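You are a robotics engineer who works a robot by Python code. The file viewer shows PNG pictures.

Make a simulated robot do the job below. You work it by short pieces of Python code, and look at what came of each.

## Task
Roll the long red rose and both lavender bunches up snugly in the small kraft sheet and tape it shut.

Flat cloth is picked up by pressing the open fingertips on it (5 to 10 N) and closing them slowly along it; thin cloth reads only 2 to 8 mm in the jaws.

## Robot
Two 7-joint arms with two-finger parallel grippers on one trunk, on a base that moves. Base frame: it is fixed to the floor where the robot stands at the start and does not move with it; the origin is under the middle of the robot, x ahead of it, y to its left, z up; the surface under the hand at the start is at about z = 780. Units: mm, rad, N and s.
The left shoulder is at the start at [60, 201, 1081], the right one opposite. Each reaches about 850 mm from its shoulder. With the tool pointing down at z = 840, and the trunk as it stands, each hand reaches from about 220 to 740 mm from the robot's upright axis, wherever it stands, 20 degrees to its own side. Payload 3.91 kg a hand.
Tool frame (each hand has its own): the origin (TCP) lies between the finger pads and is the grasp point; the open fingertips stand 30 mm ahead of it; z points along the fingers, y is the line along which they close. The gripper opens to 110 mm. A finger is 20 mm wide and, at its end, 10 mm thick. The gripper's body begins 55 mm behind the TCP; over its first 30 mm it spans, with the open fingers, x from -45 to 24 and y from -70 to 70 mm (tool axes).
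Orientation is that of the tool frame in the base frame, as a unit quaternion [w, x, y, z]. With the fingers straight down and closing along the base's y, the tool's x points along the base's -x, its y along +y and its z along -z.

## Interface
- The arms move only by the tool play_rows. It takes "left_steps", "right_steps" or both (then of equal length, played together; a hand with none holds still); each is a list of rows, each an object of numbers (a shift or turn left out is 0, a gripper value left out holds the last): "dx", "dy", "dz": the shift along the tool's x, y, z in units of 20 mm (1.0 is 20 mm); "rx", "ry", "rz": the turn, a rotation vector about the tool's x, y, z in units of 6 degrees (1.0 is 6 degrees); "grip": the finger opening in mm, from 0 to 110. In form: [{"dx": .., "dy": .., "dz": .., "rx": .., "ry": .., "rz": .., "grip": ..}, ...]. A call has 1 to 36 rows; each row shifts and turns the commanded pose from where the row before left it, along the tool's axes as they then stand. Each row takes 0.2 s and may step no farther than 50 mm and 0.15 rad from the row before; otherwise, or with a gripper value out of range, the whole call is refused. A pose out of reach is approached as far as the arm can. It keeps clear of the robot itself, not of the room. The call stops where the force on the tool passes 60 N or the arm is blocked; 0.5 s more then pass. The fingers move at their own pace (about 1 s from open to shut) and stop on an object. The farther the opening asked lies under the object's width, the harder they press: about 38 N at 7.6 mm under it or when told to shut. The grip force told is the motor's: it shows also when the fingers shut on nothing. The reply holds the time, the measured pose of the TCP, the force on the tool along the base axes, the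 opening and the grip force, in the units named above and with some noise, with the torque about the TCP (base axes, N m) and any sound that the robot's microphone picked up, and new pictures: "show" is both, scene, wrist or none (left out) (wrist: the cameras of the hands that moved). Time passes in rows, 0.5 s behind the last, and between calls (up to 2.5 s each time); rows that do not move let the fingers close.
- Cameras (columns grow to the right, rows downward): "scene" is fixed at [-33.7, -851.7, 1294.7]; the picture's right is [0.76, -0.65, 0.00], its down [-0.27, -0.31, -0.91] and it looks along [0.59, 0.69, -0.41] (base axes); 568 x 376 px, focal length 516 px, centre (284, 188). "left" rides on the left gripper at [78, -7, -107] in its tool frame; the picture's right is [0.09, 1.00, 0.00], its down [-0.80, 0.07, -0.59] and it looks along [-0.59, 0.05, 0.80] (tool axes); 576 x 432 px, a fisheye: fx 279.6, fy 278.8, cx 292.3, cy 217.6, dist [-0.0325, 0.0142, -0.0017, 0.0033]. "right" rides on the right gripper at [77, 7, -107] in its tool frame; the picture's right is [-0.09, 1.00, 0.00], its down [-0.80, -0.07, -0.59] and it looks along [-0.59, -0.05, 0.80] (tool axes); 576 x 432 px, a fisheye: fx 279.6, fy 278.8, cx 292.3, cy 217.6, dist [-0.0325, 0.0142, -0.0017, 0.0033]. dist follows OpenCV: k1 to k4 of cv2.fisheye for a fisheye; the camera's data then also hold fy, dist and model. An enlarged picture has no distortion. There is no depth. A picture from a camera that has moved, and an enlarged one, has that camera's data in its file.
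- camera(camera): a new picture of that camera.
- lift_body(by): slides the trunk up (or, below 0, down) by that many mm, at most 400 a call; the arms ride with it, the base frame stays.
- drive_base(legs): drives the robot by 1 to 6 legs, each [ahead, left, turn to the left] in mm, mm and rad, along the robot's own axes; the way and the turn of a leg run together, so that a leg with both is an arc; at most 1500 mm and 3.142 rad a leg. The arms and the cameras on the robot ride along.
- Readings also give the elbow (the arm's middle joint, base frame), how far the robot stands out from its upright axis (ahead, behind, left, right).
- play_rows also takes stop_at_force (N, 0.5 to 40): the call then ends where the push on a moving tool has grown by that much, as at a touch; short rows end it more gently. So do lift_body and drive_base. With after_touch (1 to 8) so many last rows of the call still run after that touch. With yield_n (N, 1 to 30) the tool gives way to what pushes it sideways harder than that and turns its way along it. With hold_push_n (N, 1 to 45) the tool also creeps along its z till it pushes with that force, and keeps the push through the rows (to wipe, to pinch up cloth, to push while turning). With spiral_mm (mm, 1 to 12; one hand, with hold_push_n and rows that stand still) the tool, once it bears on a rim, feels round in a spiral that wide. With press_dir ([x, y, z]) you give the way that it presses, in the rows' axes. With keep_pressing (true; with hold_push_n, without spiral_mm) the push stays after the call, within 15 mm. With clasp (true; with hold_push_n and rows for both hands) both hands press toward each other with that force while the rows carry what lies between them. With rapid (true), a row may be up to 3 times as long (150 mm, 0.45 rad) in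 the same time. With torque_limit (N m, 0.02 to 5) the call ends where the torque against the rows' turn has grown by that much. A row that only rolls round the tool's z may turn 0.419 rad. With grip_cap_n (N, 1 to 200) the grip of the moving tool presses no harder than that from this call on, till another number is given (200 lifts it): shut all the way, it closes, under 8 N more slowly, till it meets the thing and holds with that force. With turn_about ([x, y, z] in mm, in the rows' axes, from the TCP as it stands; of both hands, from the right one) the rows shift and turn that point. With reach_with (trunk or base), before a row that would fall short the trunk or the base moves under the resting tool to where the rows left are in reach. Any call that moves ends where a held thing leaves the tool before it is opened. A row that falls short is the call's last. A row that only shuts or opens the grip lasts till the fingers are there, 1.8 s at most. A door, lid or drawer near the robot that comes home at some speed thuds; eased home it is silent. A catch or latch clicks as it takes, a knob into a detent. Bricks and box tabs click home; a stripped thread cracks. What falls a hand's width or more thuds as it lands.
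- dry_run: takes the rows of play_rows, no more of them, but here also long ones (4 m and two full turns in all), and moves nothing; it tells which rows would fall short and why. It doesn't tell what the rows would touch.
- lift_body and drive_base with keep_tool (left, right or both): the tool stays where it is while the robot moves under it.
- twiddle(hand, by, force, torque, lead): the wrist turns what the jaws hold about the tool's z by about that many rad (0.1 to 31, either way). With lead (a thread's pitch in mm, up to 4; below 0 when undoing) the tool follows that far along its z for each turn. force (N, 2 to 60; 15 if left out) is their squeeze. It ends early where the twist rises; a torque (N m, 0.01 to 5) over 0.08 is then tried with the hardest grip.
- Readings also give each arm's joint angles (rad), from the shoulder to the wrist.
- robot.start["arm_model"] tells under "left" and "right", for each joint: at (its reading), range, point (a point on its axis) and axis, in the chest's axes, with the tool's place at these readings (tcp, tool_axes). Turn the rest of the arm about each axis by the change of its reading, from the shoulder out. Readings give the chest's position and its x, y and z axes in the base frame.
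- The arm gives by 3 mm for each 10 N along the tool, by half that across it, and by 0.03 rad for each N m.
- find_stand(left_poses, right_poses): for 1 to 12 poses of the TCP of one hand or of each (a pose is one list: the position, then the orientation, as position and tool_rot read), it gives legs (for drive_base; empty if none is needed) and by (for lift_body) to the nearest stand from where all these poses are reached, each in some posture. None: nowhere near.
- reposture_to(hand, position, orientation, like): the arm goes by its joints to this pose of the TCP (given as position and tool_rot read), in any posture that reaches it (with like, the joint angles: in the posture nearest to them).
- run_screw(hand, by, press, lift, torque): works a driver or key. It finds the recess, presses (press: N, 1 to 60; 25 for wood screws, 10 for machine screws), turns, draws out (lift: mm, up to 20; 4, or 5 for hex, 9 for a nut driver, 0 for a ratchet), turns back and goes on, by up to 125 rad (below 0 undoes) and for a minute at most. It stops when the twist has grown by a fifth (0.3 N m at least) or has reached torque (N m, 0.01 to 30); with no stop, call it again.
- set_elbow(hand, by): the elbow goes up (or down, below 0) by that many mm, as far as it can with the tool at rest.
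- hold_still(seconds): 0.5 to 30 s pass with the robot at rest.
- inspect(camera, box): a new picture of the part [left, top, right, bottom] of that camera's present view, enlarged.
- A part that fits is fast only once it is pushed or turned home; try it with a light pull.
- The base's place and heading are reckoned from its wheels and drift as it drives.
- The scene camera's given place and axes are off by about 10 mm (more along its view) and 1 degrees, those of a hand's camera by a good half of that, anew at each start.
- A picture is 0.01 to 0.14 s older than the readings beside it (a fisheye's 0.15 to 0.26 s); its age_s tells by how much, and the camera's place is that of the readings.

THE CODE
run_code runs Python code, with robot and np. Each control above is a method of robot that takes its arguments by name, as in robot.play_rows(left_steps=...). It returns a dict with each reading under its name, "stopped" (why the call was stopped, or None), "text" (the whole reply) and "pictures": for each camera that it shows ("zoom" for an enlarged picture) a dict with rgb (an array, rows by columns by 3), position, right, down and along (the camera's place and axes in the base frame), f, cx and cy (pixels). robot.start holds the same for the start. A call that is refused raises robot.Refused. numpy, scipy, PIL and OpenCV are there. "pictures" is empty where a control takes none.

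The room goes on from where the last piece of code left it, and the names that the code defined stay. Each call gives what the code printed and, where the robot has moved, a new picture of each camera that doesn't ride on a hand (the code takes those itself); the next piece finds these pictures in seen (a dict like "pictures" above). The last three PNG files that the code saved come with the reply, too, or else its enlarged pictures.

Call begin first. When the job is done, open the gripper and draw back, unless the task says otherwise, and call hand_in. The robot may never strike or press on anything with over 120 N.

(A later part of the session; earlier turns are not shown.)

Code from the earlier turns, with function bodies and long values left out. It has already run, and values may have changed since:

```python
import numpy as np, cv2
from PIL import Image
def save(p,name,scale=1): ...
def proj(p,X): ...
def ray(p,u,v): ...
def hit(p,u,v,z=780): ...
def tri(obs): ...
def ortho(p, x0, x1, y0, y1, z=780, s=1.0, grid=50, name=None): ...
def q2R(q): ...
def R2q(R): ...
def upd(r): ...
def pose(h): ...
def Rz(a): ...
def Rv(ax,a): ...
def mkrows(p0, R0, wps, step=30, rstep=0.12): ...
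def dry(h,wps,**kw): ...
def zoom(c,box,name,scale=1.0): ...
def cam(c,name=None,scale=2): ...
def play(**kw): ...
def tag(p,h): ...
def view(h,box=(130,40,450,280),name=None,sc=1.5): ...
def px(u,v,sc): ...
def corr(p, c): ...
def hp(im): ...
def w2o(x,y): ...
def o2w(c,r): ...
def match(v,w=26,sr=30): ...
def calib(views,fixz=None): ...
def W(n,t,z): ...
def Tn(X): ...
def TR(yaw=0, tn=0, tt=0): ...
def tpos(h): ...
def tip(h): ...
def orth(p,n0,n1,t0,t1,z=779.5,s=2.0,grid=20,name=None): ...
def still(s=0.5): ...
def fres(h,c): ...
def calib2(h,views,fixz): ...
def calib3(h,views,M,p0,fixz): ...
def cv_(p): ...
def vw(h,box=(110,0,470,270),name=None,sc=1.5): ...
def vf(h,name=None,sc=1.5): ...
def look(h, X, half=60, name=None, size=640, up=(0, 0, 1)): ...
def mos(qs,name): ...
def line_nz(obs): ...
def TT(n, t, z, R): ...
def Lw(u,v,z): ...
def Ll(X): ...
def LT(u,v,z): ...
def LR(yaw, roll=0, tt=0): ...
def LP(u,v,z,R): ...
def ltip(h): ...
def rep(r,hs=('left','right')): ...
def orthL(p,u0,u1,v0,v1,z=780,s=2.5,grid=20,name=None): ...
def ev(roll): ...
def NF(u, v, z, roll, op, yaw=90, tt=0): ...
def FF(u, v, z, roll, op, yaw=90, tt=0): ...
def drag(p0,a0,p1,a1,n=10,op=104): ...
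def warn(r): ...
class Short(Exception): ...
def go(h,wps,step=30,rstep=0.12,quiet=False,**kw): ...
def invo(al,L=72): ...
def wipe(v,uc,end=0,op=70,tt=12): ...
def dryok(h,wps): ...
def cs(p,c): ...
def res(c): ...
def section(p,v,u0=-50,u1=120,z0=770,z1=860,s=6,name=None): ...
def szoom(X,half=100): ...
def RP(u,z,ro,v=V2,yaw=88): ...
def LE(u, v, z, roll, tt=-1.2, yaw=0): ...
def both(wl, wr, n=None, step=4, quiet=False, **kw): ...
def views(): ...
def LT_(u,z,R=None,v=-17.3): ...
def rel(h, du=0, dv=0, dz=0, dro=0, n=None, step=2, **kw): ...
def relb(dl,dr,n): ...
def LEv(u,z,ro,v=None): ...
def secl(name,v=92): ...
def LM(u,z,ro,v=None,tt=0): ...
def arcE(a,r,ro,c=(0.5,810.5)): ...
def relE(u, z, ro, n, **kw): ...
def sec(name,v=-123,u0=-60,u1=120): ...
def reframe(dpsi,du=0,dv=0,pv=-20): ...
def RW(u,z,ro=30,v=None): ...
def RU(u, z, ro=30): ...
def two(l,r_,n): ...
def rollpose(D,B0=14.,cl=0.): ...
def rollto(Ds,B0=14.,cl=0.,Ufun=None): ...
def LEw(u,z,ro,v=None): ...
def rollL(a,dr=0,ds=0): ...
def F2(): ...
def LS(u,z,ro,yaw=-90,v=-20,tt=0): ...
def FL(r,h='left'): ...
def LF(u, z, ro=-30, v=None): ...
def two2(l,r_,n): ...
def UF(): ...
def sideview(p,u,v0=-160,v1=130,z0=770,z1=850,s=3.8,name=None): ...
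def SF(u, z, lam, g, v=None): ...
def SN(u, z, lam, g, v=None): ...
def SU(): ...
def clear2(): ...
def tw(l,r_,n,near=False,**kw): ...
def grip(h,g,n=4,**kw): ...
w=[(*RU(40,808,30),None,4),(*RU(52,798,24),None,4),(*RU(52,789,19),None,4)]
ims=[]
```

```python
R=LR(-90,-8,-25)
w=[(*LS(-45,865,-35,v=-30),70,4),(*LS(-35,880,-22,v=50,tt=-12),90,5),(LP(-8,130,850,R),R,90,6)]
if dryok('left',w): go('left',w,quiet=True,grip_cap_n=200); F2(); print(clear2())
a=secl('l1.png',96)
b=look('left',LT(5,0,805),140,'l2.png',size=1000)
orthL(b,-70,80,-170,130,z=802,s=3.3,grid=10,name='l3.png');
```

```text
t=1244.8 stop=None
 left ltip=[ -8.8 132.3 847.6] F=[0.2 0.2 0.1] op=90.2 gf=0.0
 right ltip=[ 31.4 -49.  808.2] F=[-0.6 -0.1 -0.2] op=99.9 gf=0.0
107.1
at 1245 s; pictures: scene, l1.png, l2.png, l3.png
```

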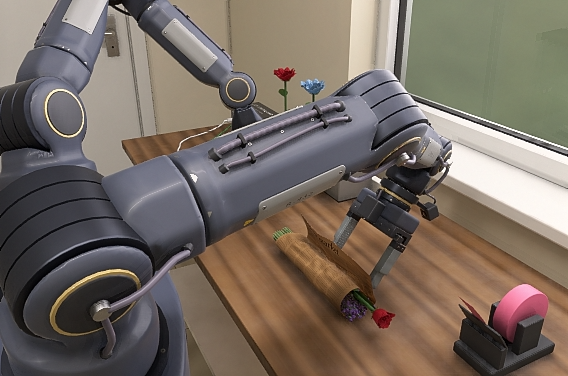

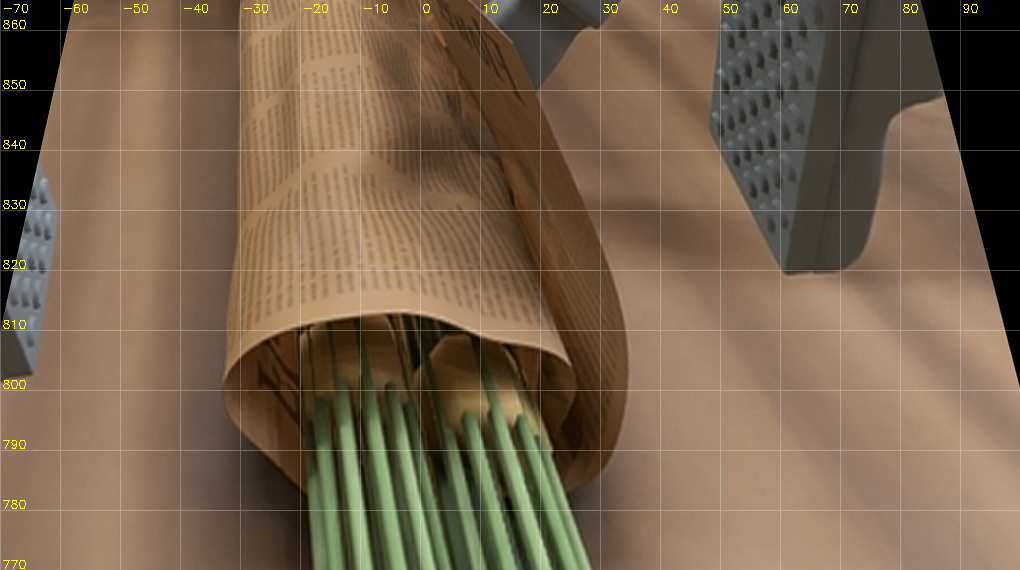

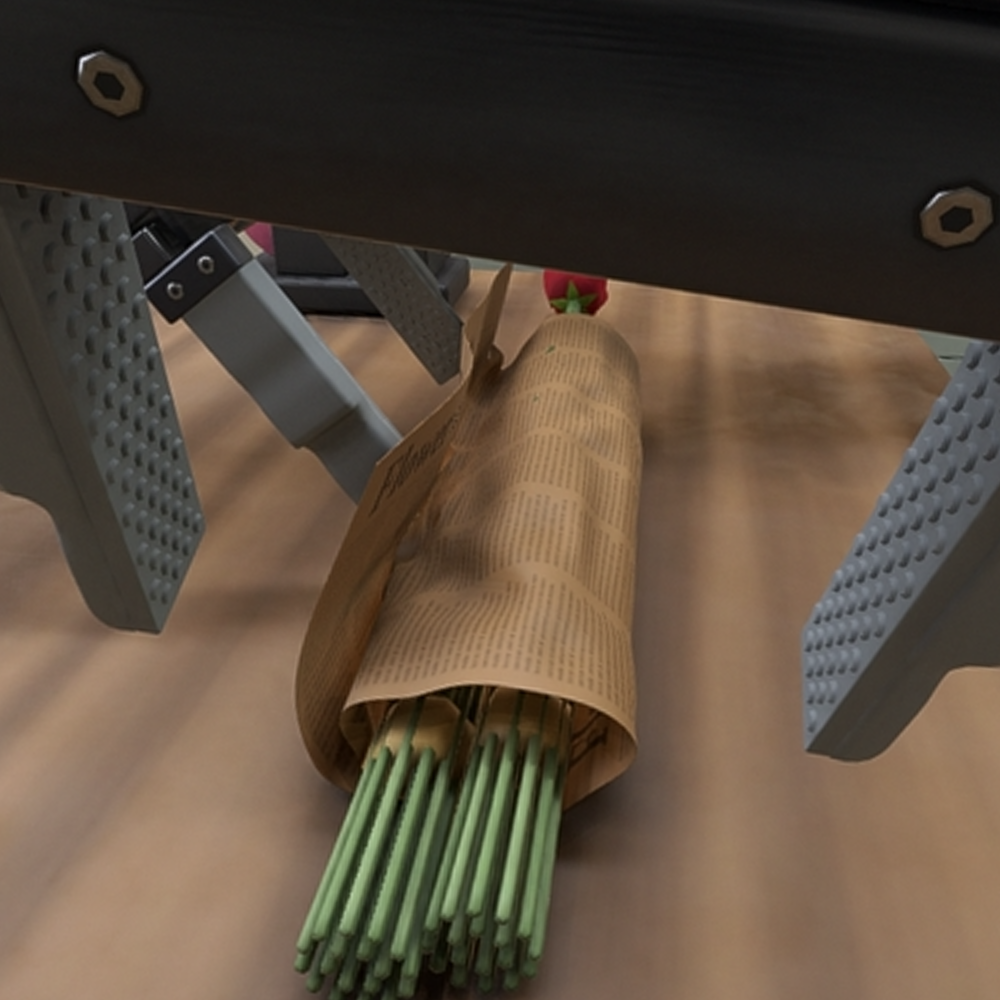

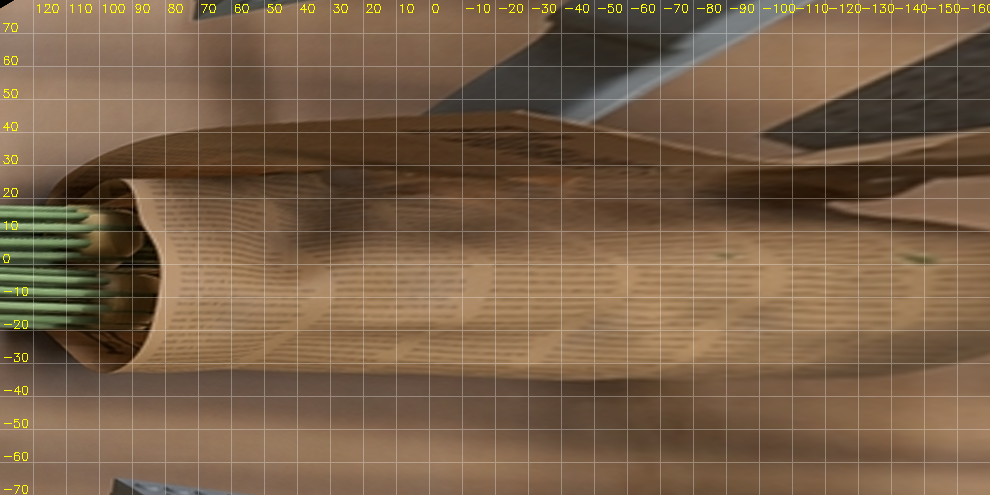

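```python
VL=-38
w=[(*LS(-35,880,-22,v=50,tt=-12),90,5),(*LS(-45,875,-28,-45,v=-10,tt=-4),88,7),(*LF(-32,852,-35),88,8),(*LF(-20,835,-35),88,4)]
if dryok('left',w): go('left',w,quiet=True); F2(); UF()
for l in [(-15,829,-35),(-11,825.5,-35)]:
    r=go('left',[(*LF(*l),None,3)],quiet=True,stop_at_force=1.5); r=F2(); UF()
    if np.linalg.norm(FL(r))>0.9: break
print(clear2())
sec('s1.png'); a=look('left',LT(-5,-30,815),130,'l1.png',size=900)
```

```text
t=1251.2 stop=None
 left ltip=[-29.1 -39.7 830.6] F=[-0.  -0.2 -0.1] op=87.9 gf=0.1
 right ltip=[ 31.2 -51.  808.1] F=[ 0.2  0.2 -0. ] op=99.9 gf=0.0
  left far edge [-20.9 836.4] -35.4  right U [ 23.2 814.1] 36.9
t=1252.8 stop=None
 left ltip=[-22.1 -38.8 821.3] F=[-0.5 -0.3 -0.1] op=87.9 gf=0.0
 right ltip=[ 31.2 -51.  808.1] F=[-0.  -0.3 -0.5] op=99.9 gf=0.0
  left far edge [-13.9 826.9] -34.4  right U [ 23.2 814.1] 36.9
t=1254.6 stop=None
 left ltip=[-20.2 -36.2 822.2] F=[-0.4  0.   0.2] op=87.9 gf=0.0
 right ltip=[ 31.2 -51.  808.1] F=[ 0.2 -0.3 -0. ] op=99.9 gf=0.1
  left far edge [-12. 828.] -35.3  right U [ 23.2 814.1] 36.9
51.7
at 1255 s; pictures: scene, s1.png, l1.png
```

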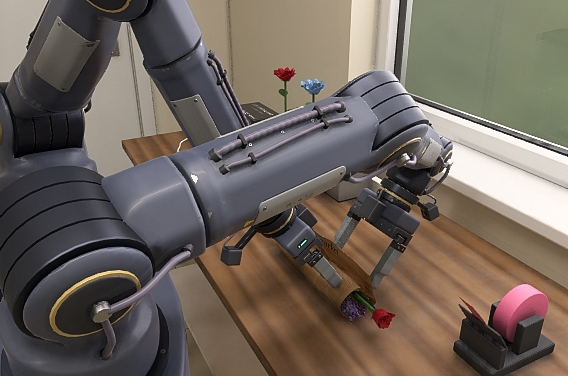

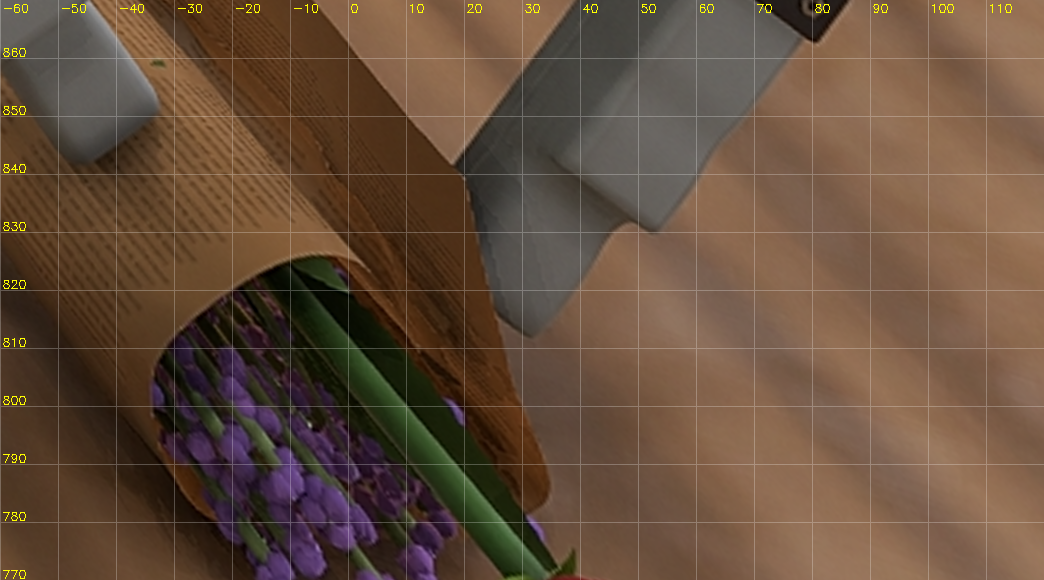

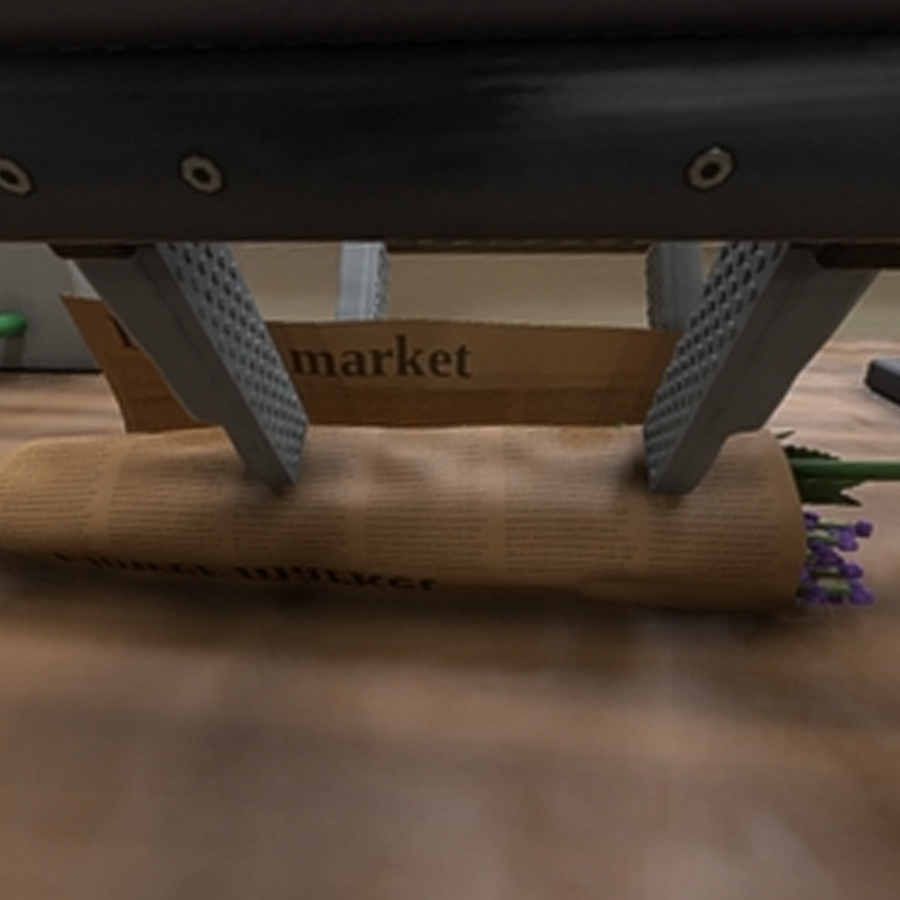

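```python
VR=-35
ims=[]
go('left',[(*LF(-10,824.5,-36),None,2)],quiet=True,stop_at_force=1.5); F2(); UF()
w=[(*RU(34,811,32),None,3),(*RU(45,800,24),110,4),(*RU(46,789,17),110,3)]
if dryok('right',w): go('right',w,quiet=True); F2(); UF(); print(clear2()); ims.append(sec(None))
for r_ in [(37,788,16),(31,789.5,18),(27,793,22)]:
    r=go('right',[(*RU(*r_),None,4)],quiet=True,stop_at_force=2.5); st=r['stopped']; r=F2(); UF(); print(clear2()); ims.append(sec(None))
    if st or np.linalg.norm(FL(r,'right'))>1.8: print('halt',st); break
Image.fromarray(np.vstack(ims[:2])).save('s1.png'); Image.fromarray(np.vstack(ims[-2:])).save('s2.png')
a=look('left',LT(-5,-30,815),130,'l1.png',size=900)
```

```text
t=1255.8 stop=None
 left ltip=[-16.6 -39.3 815.8] F=[-0.6 -0.   0.7] op=87.8 gf=0.1
 right ltip=[ 31.2 -51.  808.1] F=[-0.1  0.1  0. ] op=99.9 gf=0.1
  left far edge [ -8.5 821.7] -35.9  right U [ 23.2 814.1] 36.9
t=1258.9 stop=None
 left ltip=[-16.4 -39.3 815.8] F=[-0.  -0.2  0.7] op=87.9 gf=0.0
 right ltip=[ 56.1 -34.  784.9] F=[0.1 0.  0.2] op=109.6 gf=0.1
  left far edge [ -8.3 821.7] -35.9  right U [ 46.5 787.8] 17.0
66.1
t=1260.6 stop=None
 left ltip=[-16.4 -39.3 815.8] F=[0.1 0.3 0.2] op=87.9 gf=0.1
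 right ltip=[ 47.5 -34.8 785.6] F=[0.  0.1 0.1] op=109.6 gf=0.1
  left far edge [ -8.3 821.7] -35.9  right U [ 37.9 788.4] 16.1
56.2
t=1262.4 stop=None
 left ltip=[-16.4 -39.3 815.8] F=[-0.4  0.2  0.4] op=87.9 gf=0.0
 right ltip=[ 39.6 -34.8 786.1] F=[0.5 0.3 0.1] op=110.1 gf=0.4
  left far edge [ -8.3 821.7] -35.9  right U [ 30.1 789.2] 18.1
52.0
t=1264.2 stop=None
 left ltip=[-16.4 -39.3 815.8] F=[-0.4 -0.3  0.5] op=87.9 gf=0.1
 right ltip=[ 36.6 -36.1 788.1] F=[ 0.5 -0.2  0.2] op=109.6 gf=0.3
  left far edge [ -8.3 821.7] -35.9  right U [ 27.4 791.8] 22.0
54.0
at 1264 s; pictures: scene, s1.png, s2.png, l1.png
```

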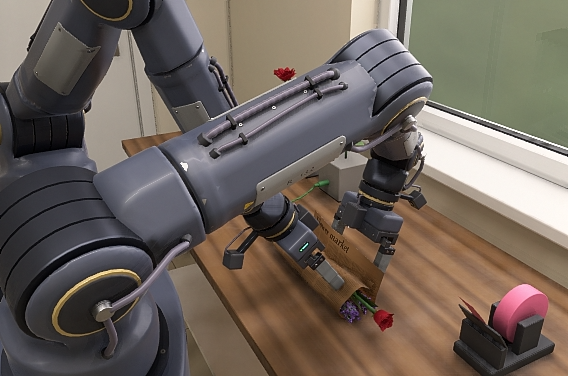

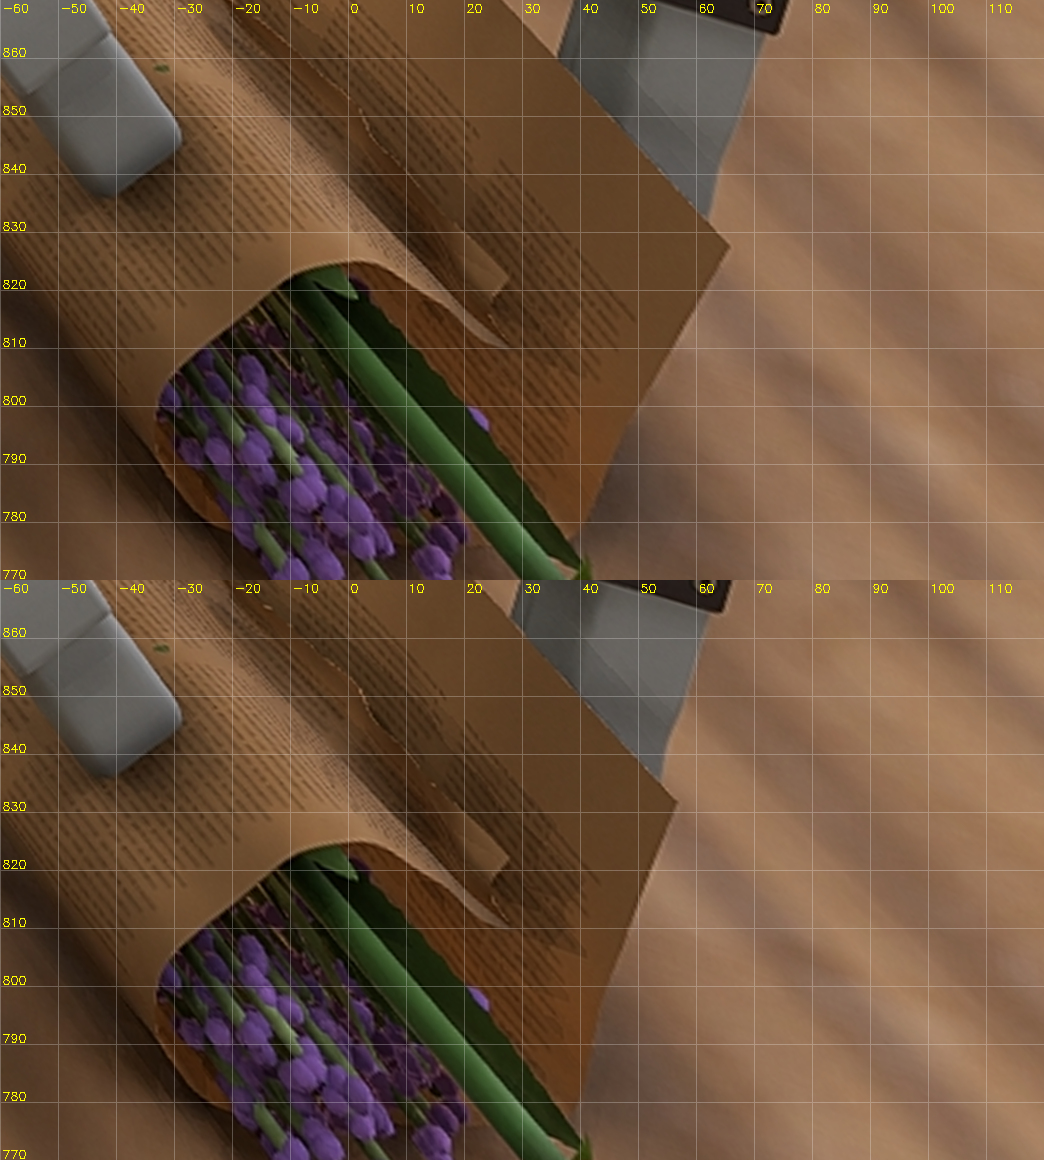

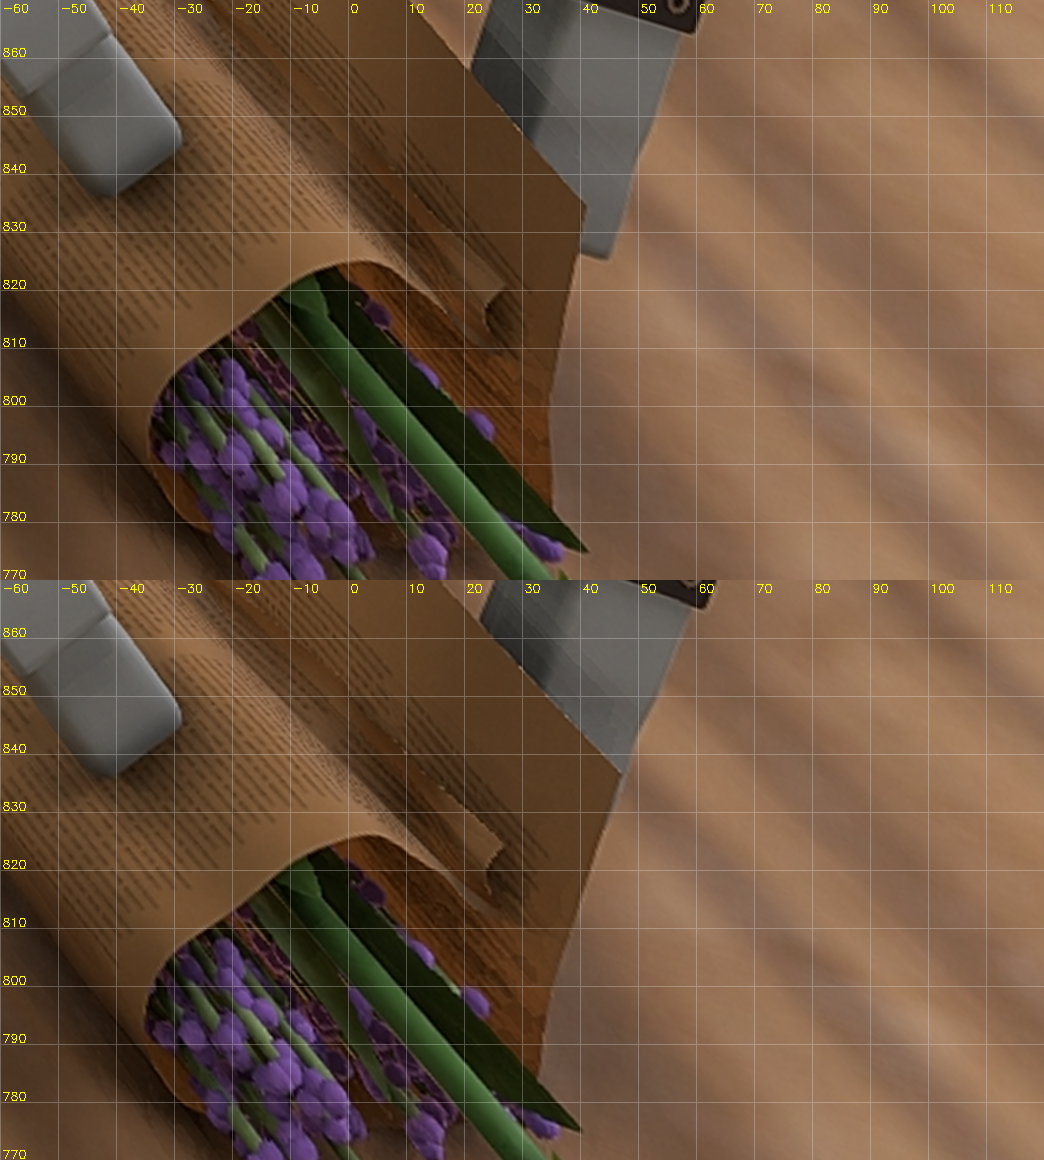

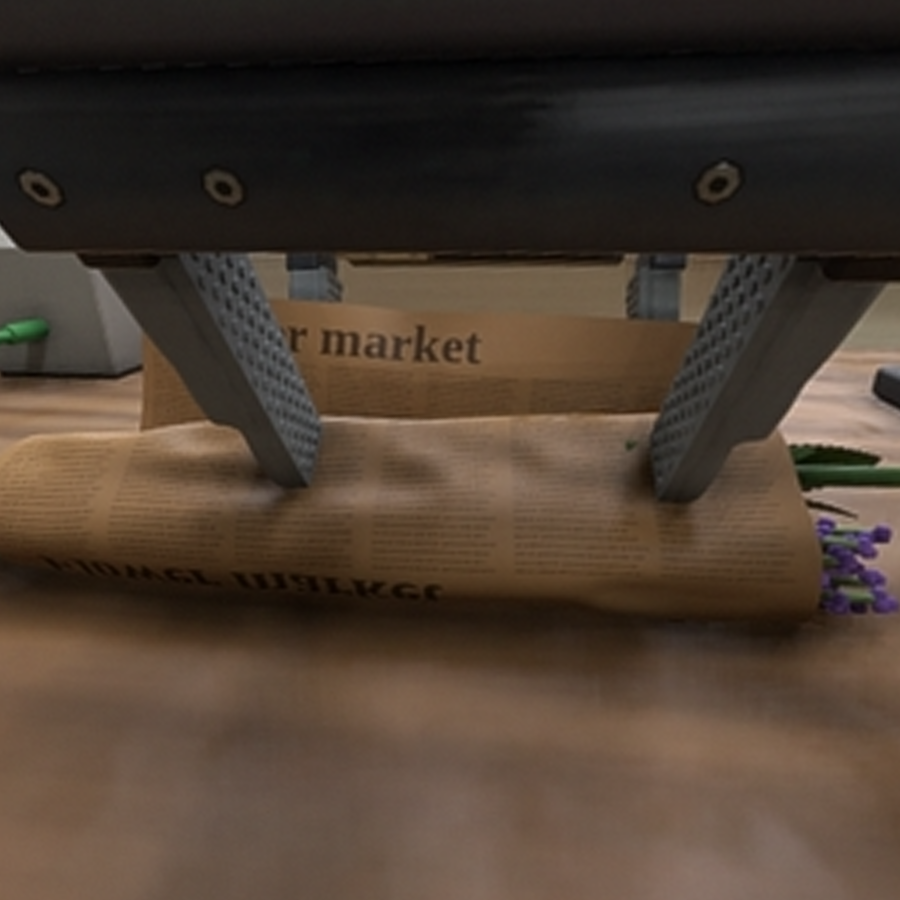

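```python
VL=-35
ims=[]
w=[(*LF(-16,830,-35),None,3),(*LF(-42,822,-31),100,4),(*LF(-45,802,-28),100,4),(*LF(-38,795,-28),100,3)]
if dryok('left',w): go('left',w,quiet=True); F2(); UF(); ims.append(sec(None))
for l,r_ in [((-33,795,-28),(27,791,21)),((-29,795,-28),(26,791,21)),((-26,795,-28),(25.5,792,22))]:
    two2(l,r_,3); r=F2(); UF(); ims.append(sec(None))
    if np.linalg.norm(FL(r,'right'))>1.5 or np.linalg.norm(FL(r))>1.5: print('halt'); break
Image.fromarray(np.vstack(ims[:2])).save('s1.png'); Image.fromarray(np.vstack(ims[-2:])).save('s2.png')
a=look('left',LT(-5,-30,815),130,'l1.png',size=900)
```

```text
t=1267.8 stop=None
 left ltip=[-47.8 -34.1 791.8] F=[0.4 0.  0.1] op=99.7 gf=0.1
 right ltip=[ 36.1 -35.7 789.9] F=[0.1 0.2 0.4] op=109.6 gf=0.1
  left far edge [-39.  796.6] -28.4  right U [ 26.9 793.6] 22.0
t=1269.2 stop=None
 left ltip=[-40.9 -35.5 789.2] F=[-0.4  0.   0. ] op=99.7 gf=0.2
 right ltip=[ 37.9 -35.6 787.3] F=[ 0.2 -0.2  0.6] op=109.6 gf=0.0
  left far edge [-32.1 793.8] -27.5  right U [ 28.5 790.8] 20.8
t=1270.8 stop=None
 left ltip=[-38.5 -35.3 791.6] F=[-0.4  0.1  0.2] op=99.7 gf=0.0
 right ltip=[ 34.  -34.1 788. ] F=[ 0.6 -0.2  0.3] op=109.6 gf=0.1
  left far edge [-29.7 796.3] -28.3  right U [ 24.7 791.5] 20.8
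t=1272.1 stop=None
 left ltip=[-34.2 -35.3 790.7] F=[-1.1  0.3  0.9] op=99.7 gf=0.1
 right ltip=[ 34.9 -34.8 786.9] F=[1.2 0.1 0.1] op=109.6 gf=0.0
  left far edge [-25.3 795.3] -27.8  right U [ 25.6 790.7] 21.8
at 1272 s; pictures: scene, s1.png, s2.png, l1.png
```

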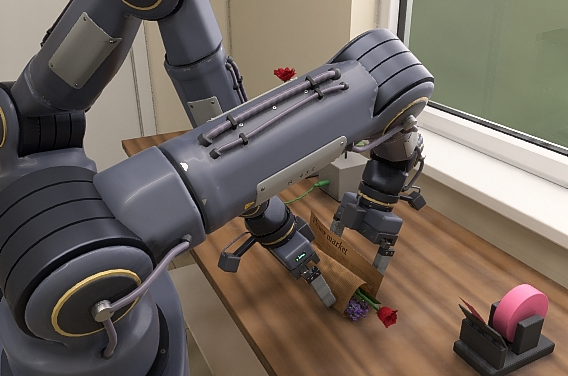

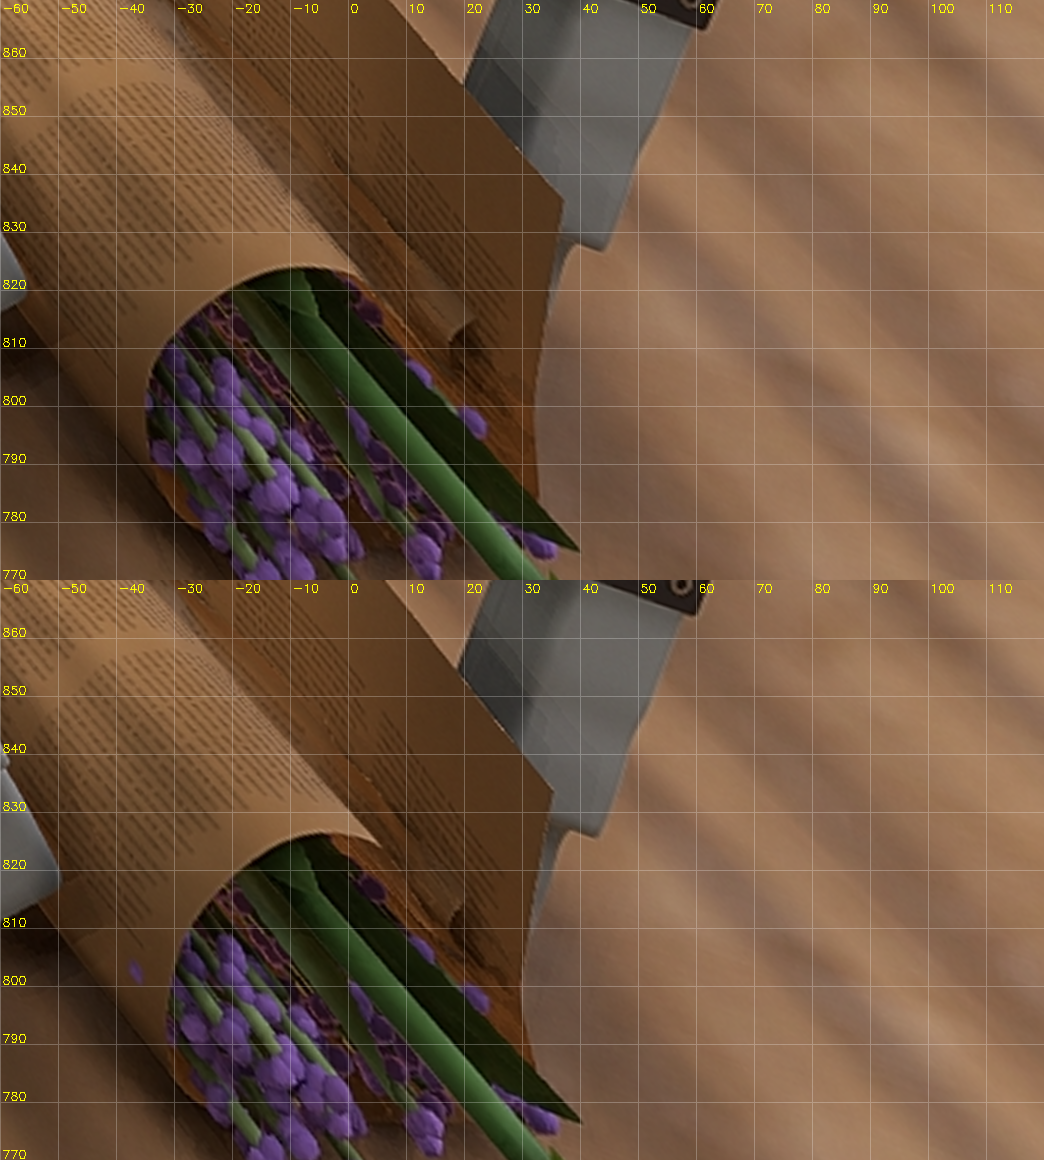

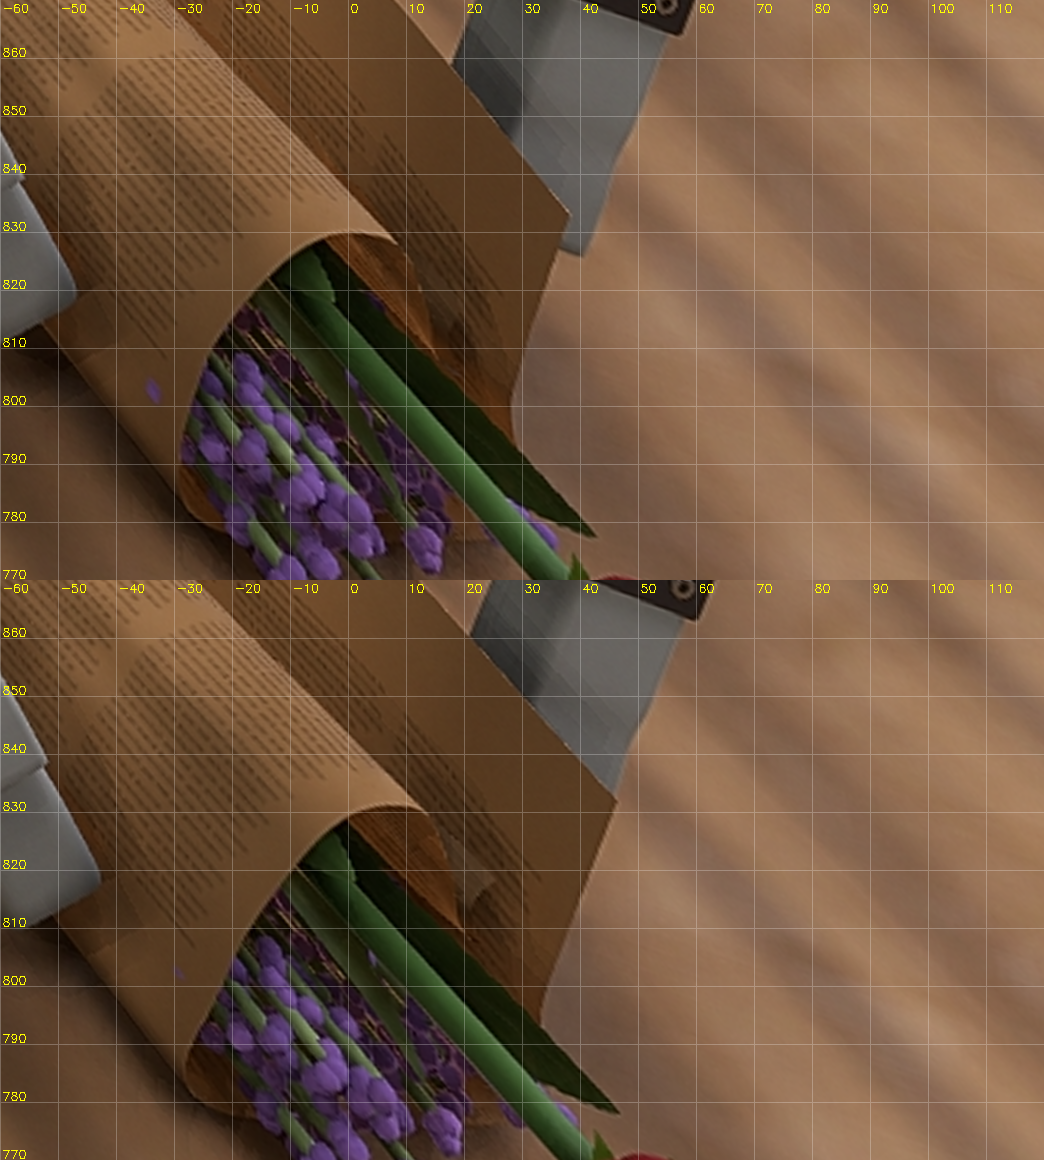

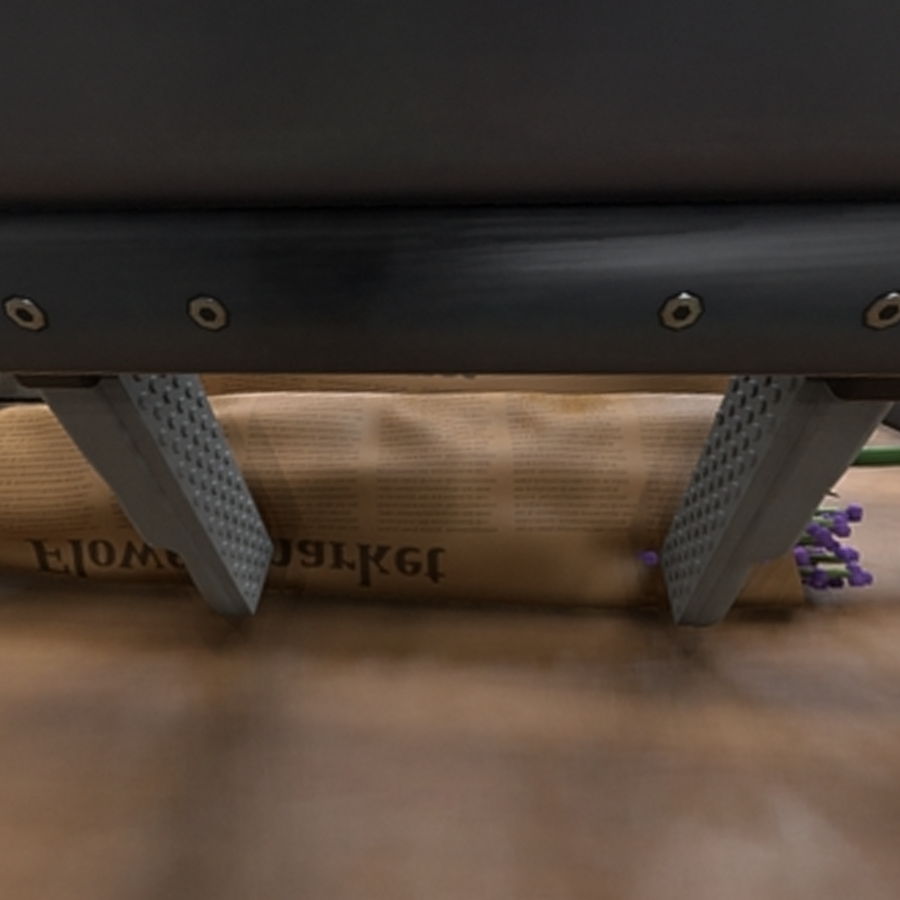

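```python
ims=[]
two2((-28,795.5,-28),(26.5,791.5,22),2); F2(); UF(); ims.append(sec(None))
for l,r_ in [((-27.5,798,-28),(26,796,24)),((-26.5,800,-28),(25,800,27))]:
    two2(l,r_,3); r=F2(); UF(); ims.append(sec(None))
    if np.linalg.norm(FL(r,'right'))>1.8 or np.linalg.norm(FL(r))>1.8: print('halt'); break
Image.fromarray(np.vstack(ims[-2:])).save('s2.png')
b=look('right',LT(25,-35,800),130,'r1.png',size=900)
```

```text
t=1273.2 stop=None
 left ltip=[-37.8 -34.6 790. ] F=[-0.4 -0.3  0.3] op=99.7 gf=0.0
 right ltip=[ 35.4 -33.8 788.8] F=[ 0.8  0.3 -0.1] op=109.6 gf=0.2
  left far edge [-29.  794.7] -27.9  right U [ 26.2 792.6] 22.1
t=1274.7 stop=None
 left ltip=[-36.8 -34.9 794.3] F=[-0.4  0.1 -0.1] op=99.7 gf=0.0
 right ltip=[ 33.6 -36.7 792.2] F=[ 0.3  0.  -0.1] op=109.6 gf=0.0
  left far edge [-28. 799.] -27.9  right U [ 24.4 796.3] 24.1
t=1276.3 stop=None
 left ltip=[-34.4 -34.8 794.8] F=[-0.1  0.3  0.1] op=99.7 gf=0.1
 right ltip=[ 35.7 -35.9 795.6] F=[0.3 0.4 0. ] op=109.6 gf=0.1
  left far edge [-25.6 799.5] -28.1  right U [ 26.8 800.1] 27.3
at 1276 s; pictures: scene, s2.png, r1.png
```

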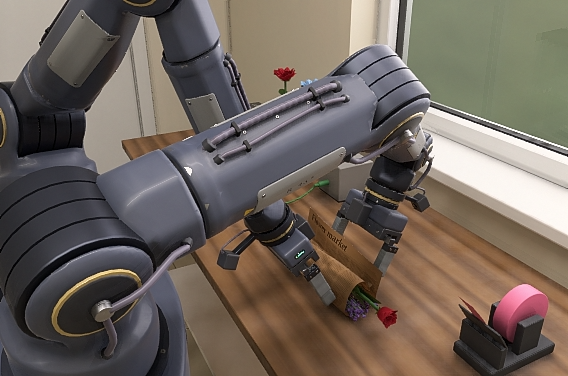

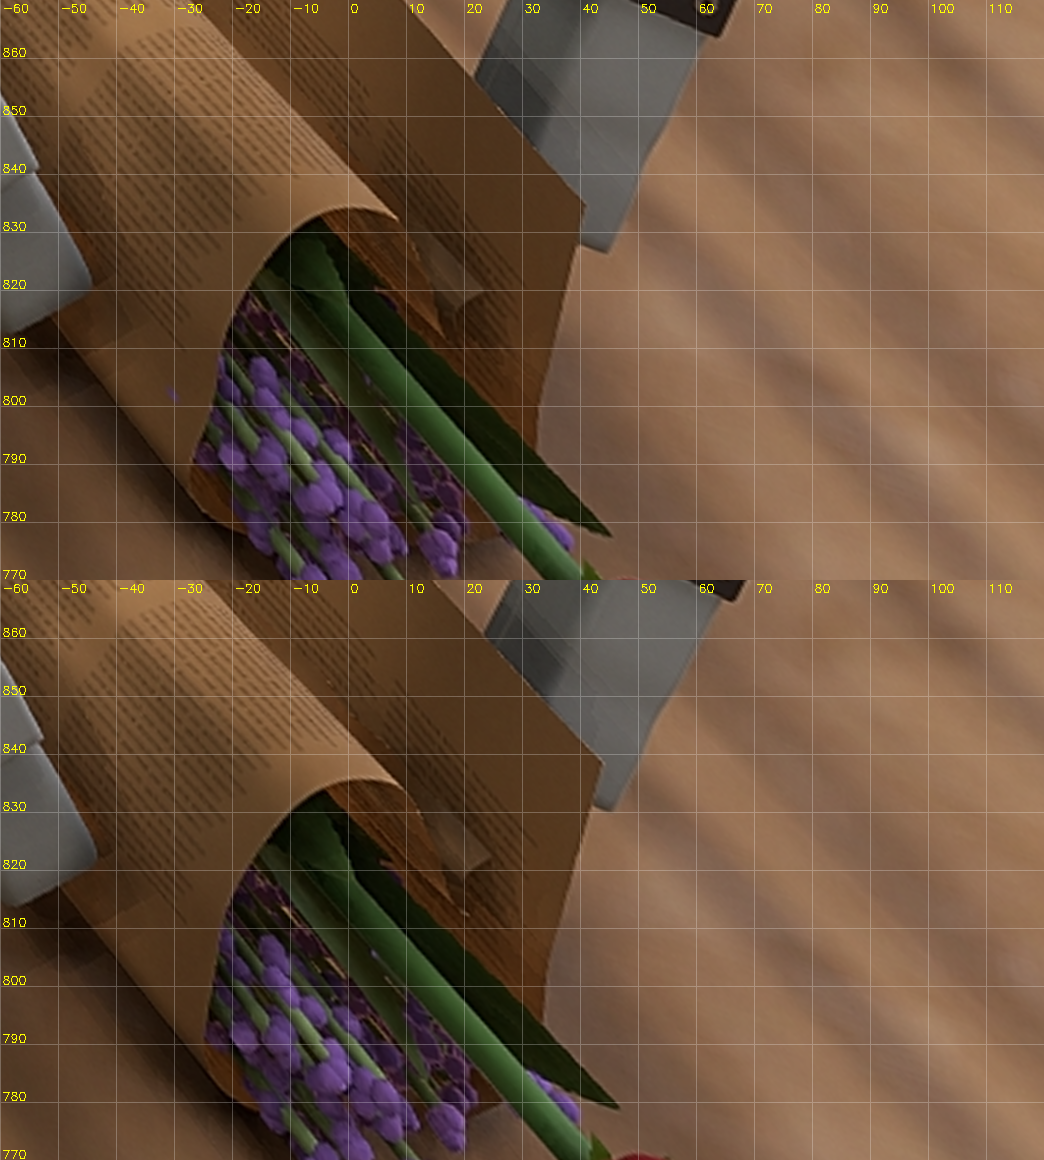

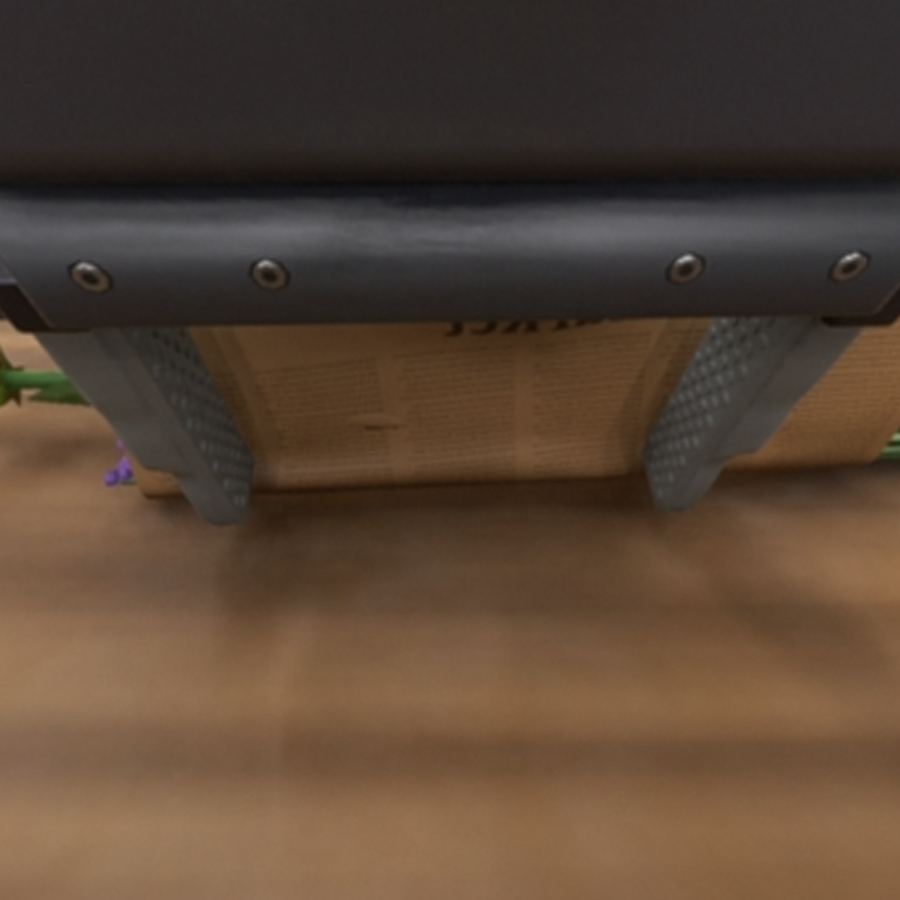

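```python
VR=-20; VS=-18
two2((-27,795,-28),(33,796,25),3)
w=[(*RU(50,794,21),None,4),(*RU(75,793,17),None,4),(*RU(90,800,14),None,3),(*RU(92,845,8),None,5)]
if dryok('right',w): go('right',w,quiet=True)
w0=[(*LF(-38,798,-28),100,3),(*LF(-38,850,-22),80,5),(*LS(-25,878,-18,-45,v=-20),70,7),(*SF(18,868,14,64),8)]
if dryok('left',w0): go('left',w0,quiet=True)
F2(); SU(); print(clear2())
sec('s1.png')
b=look('right',LT(25,-15,800),135,'r1.png',size=1000)
a=look('left',LT(5,-20,805),120,'l1.png',size=900)
```

```text
t=1286.3 stop=None
 left ltip=[-13.5 -17.1 860.2] F=[ 0.1 -0.1 -0.2] op=64.3 gf=0.1
 right ltip=[101.1 -19.1 843.1] F=[-0.2  0.2  0.2] op=109.6 gf=0.0
  N [-44.7 852.4] F [ 17.7 868. ] lam 14.0  right U [ 91.2 844.5] 8.0
33.1
at 1286 s; pictures: scene, s1.png, r1.png, l1.png
```

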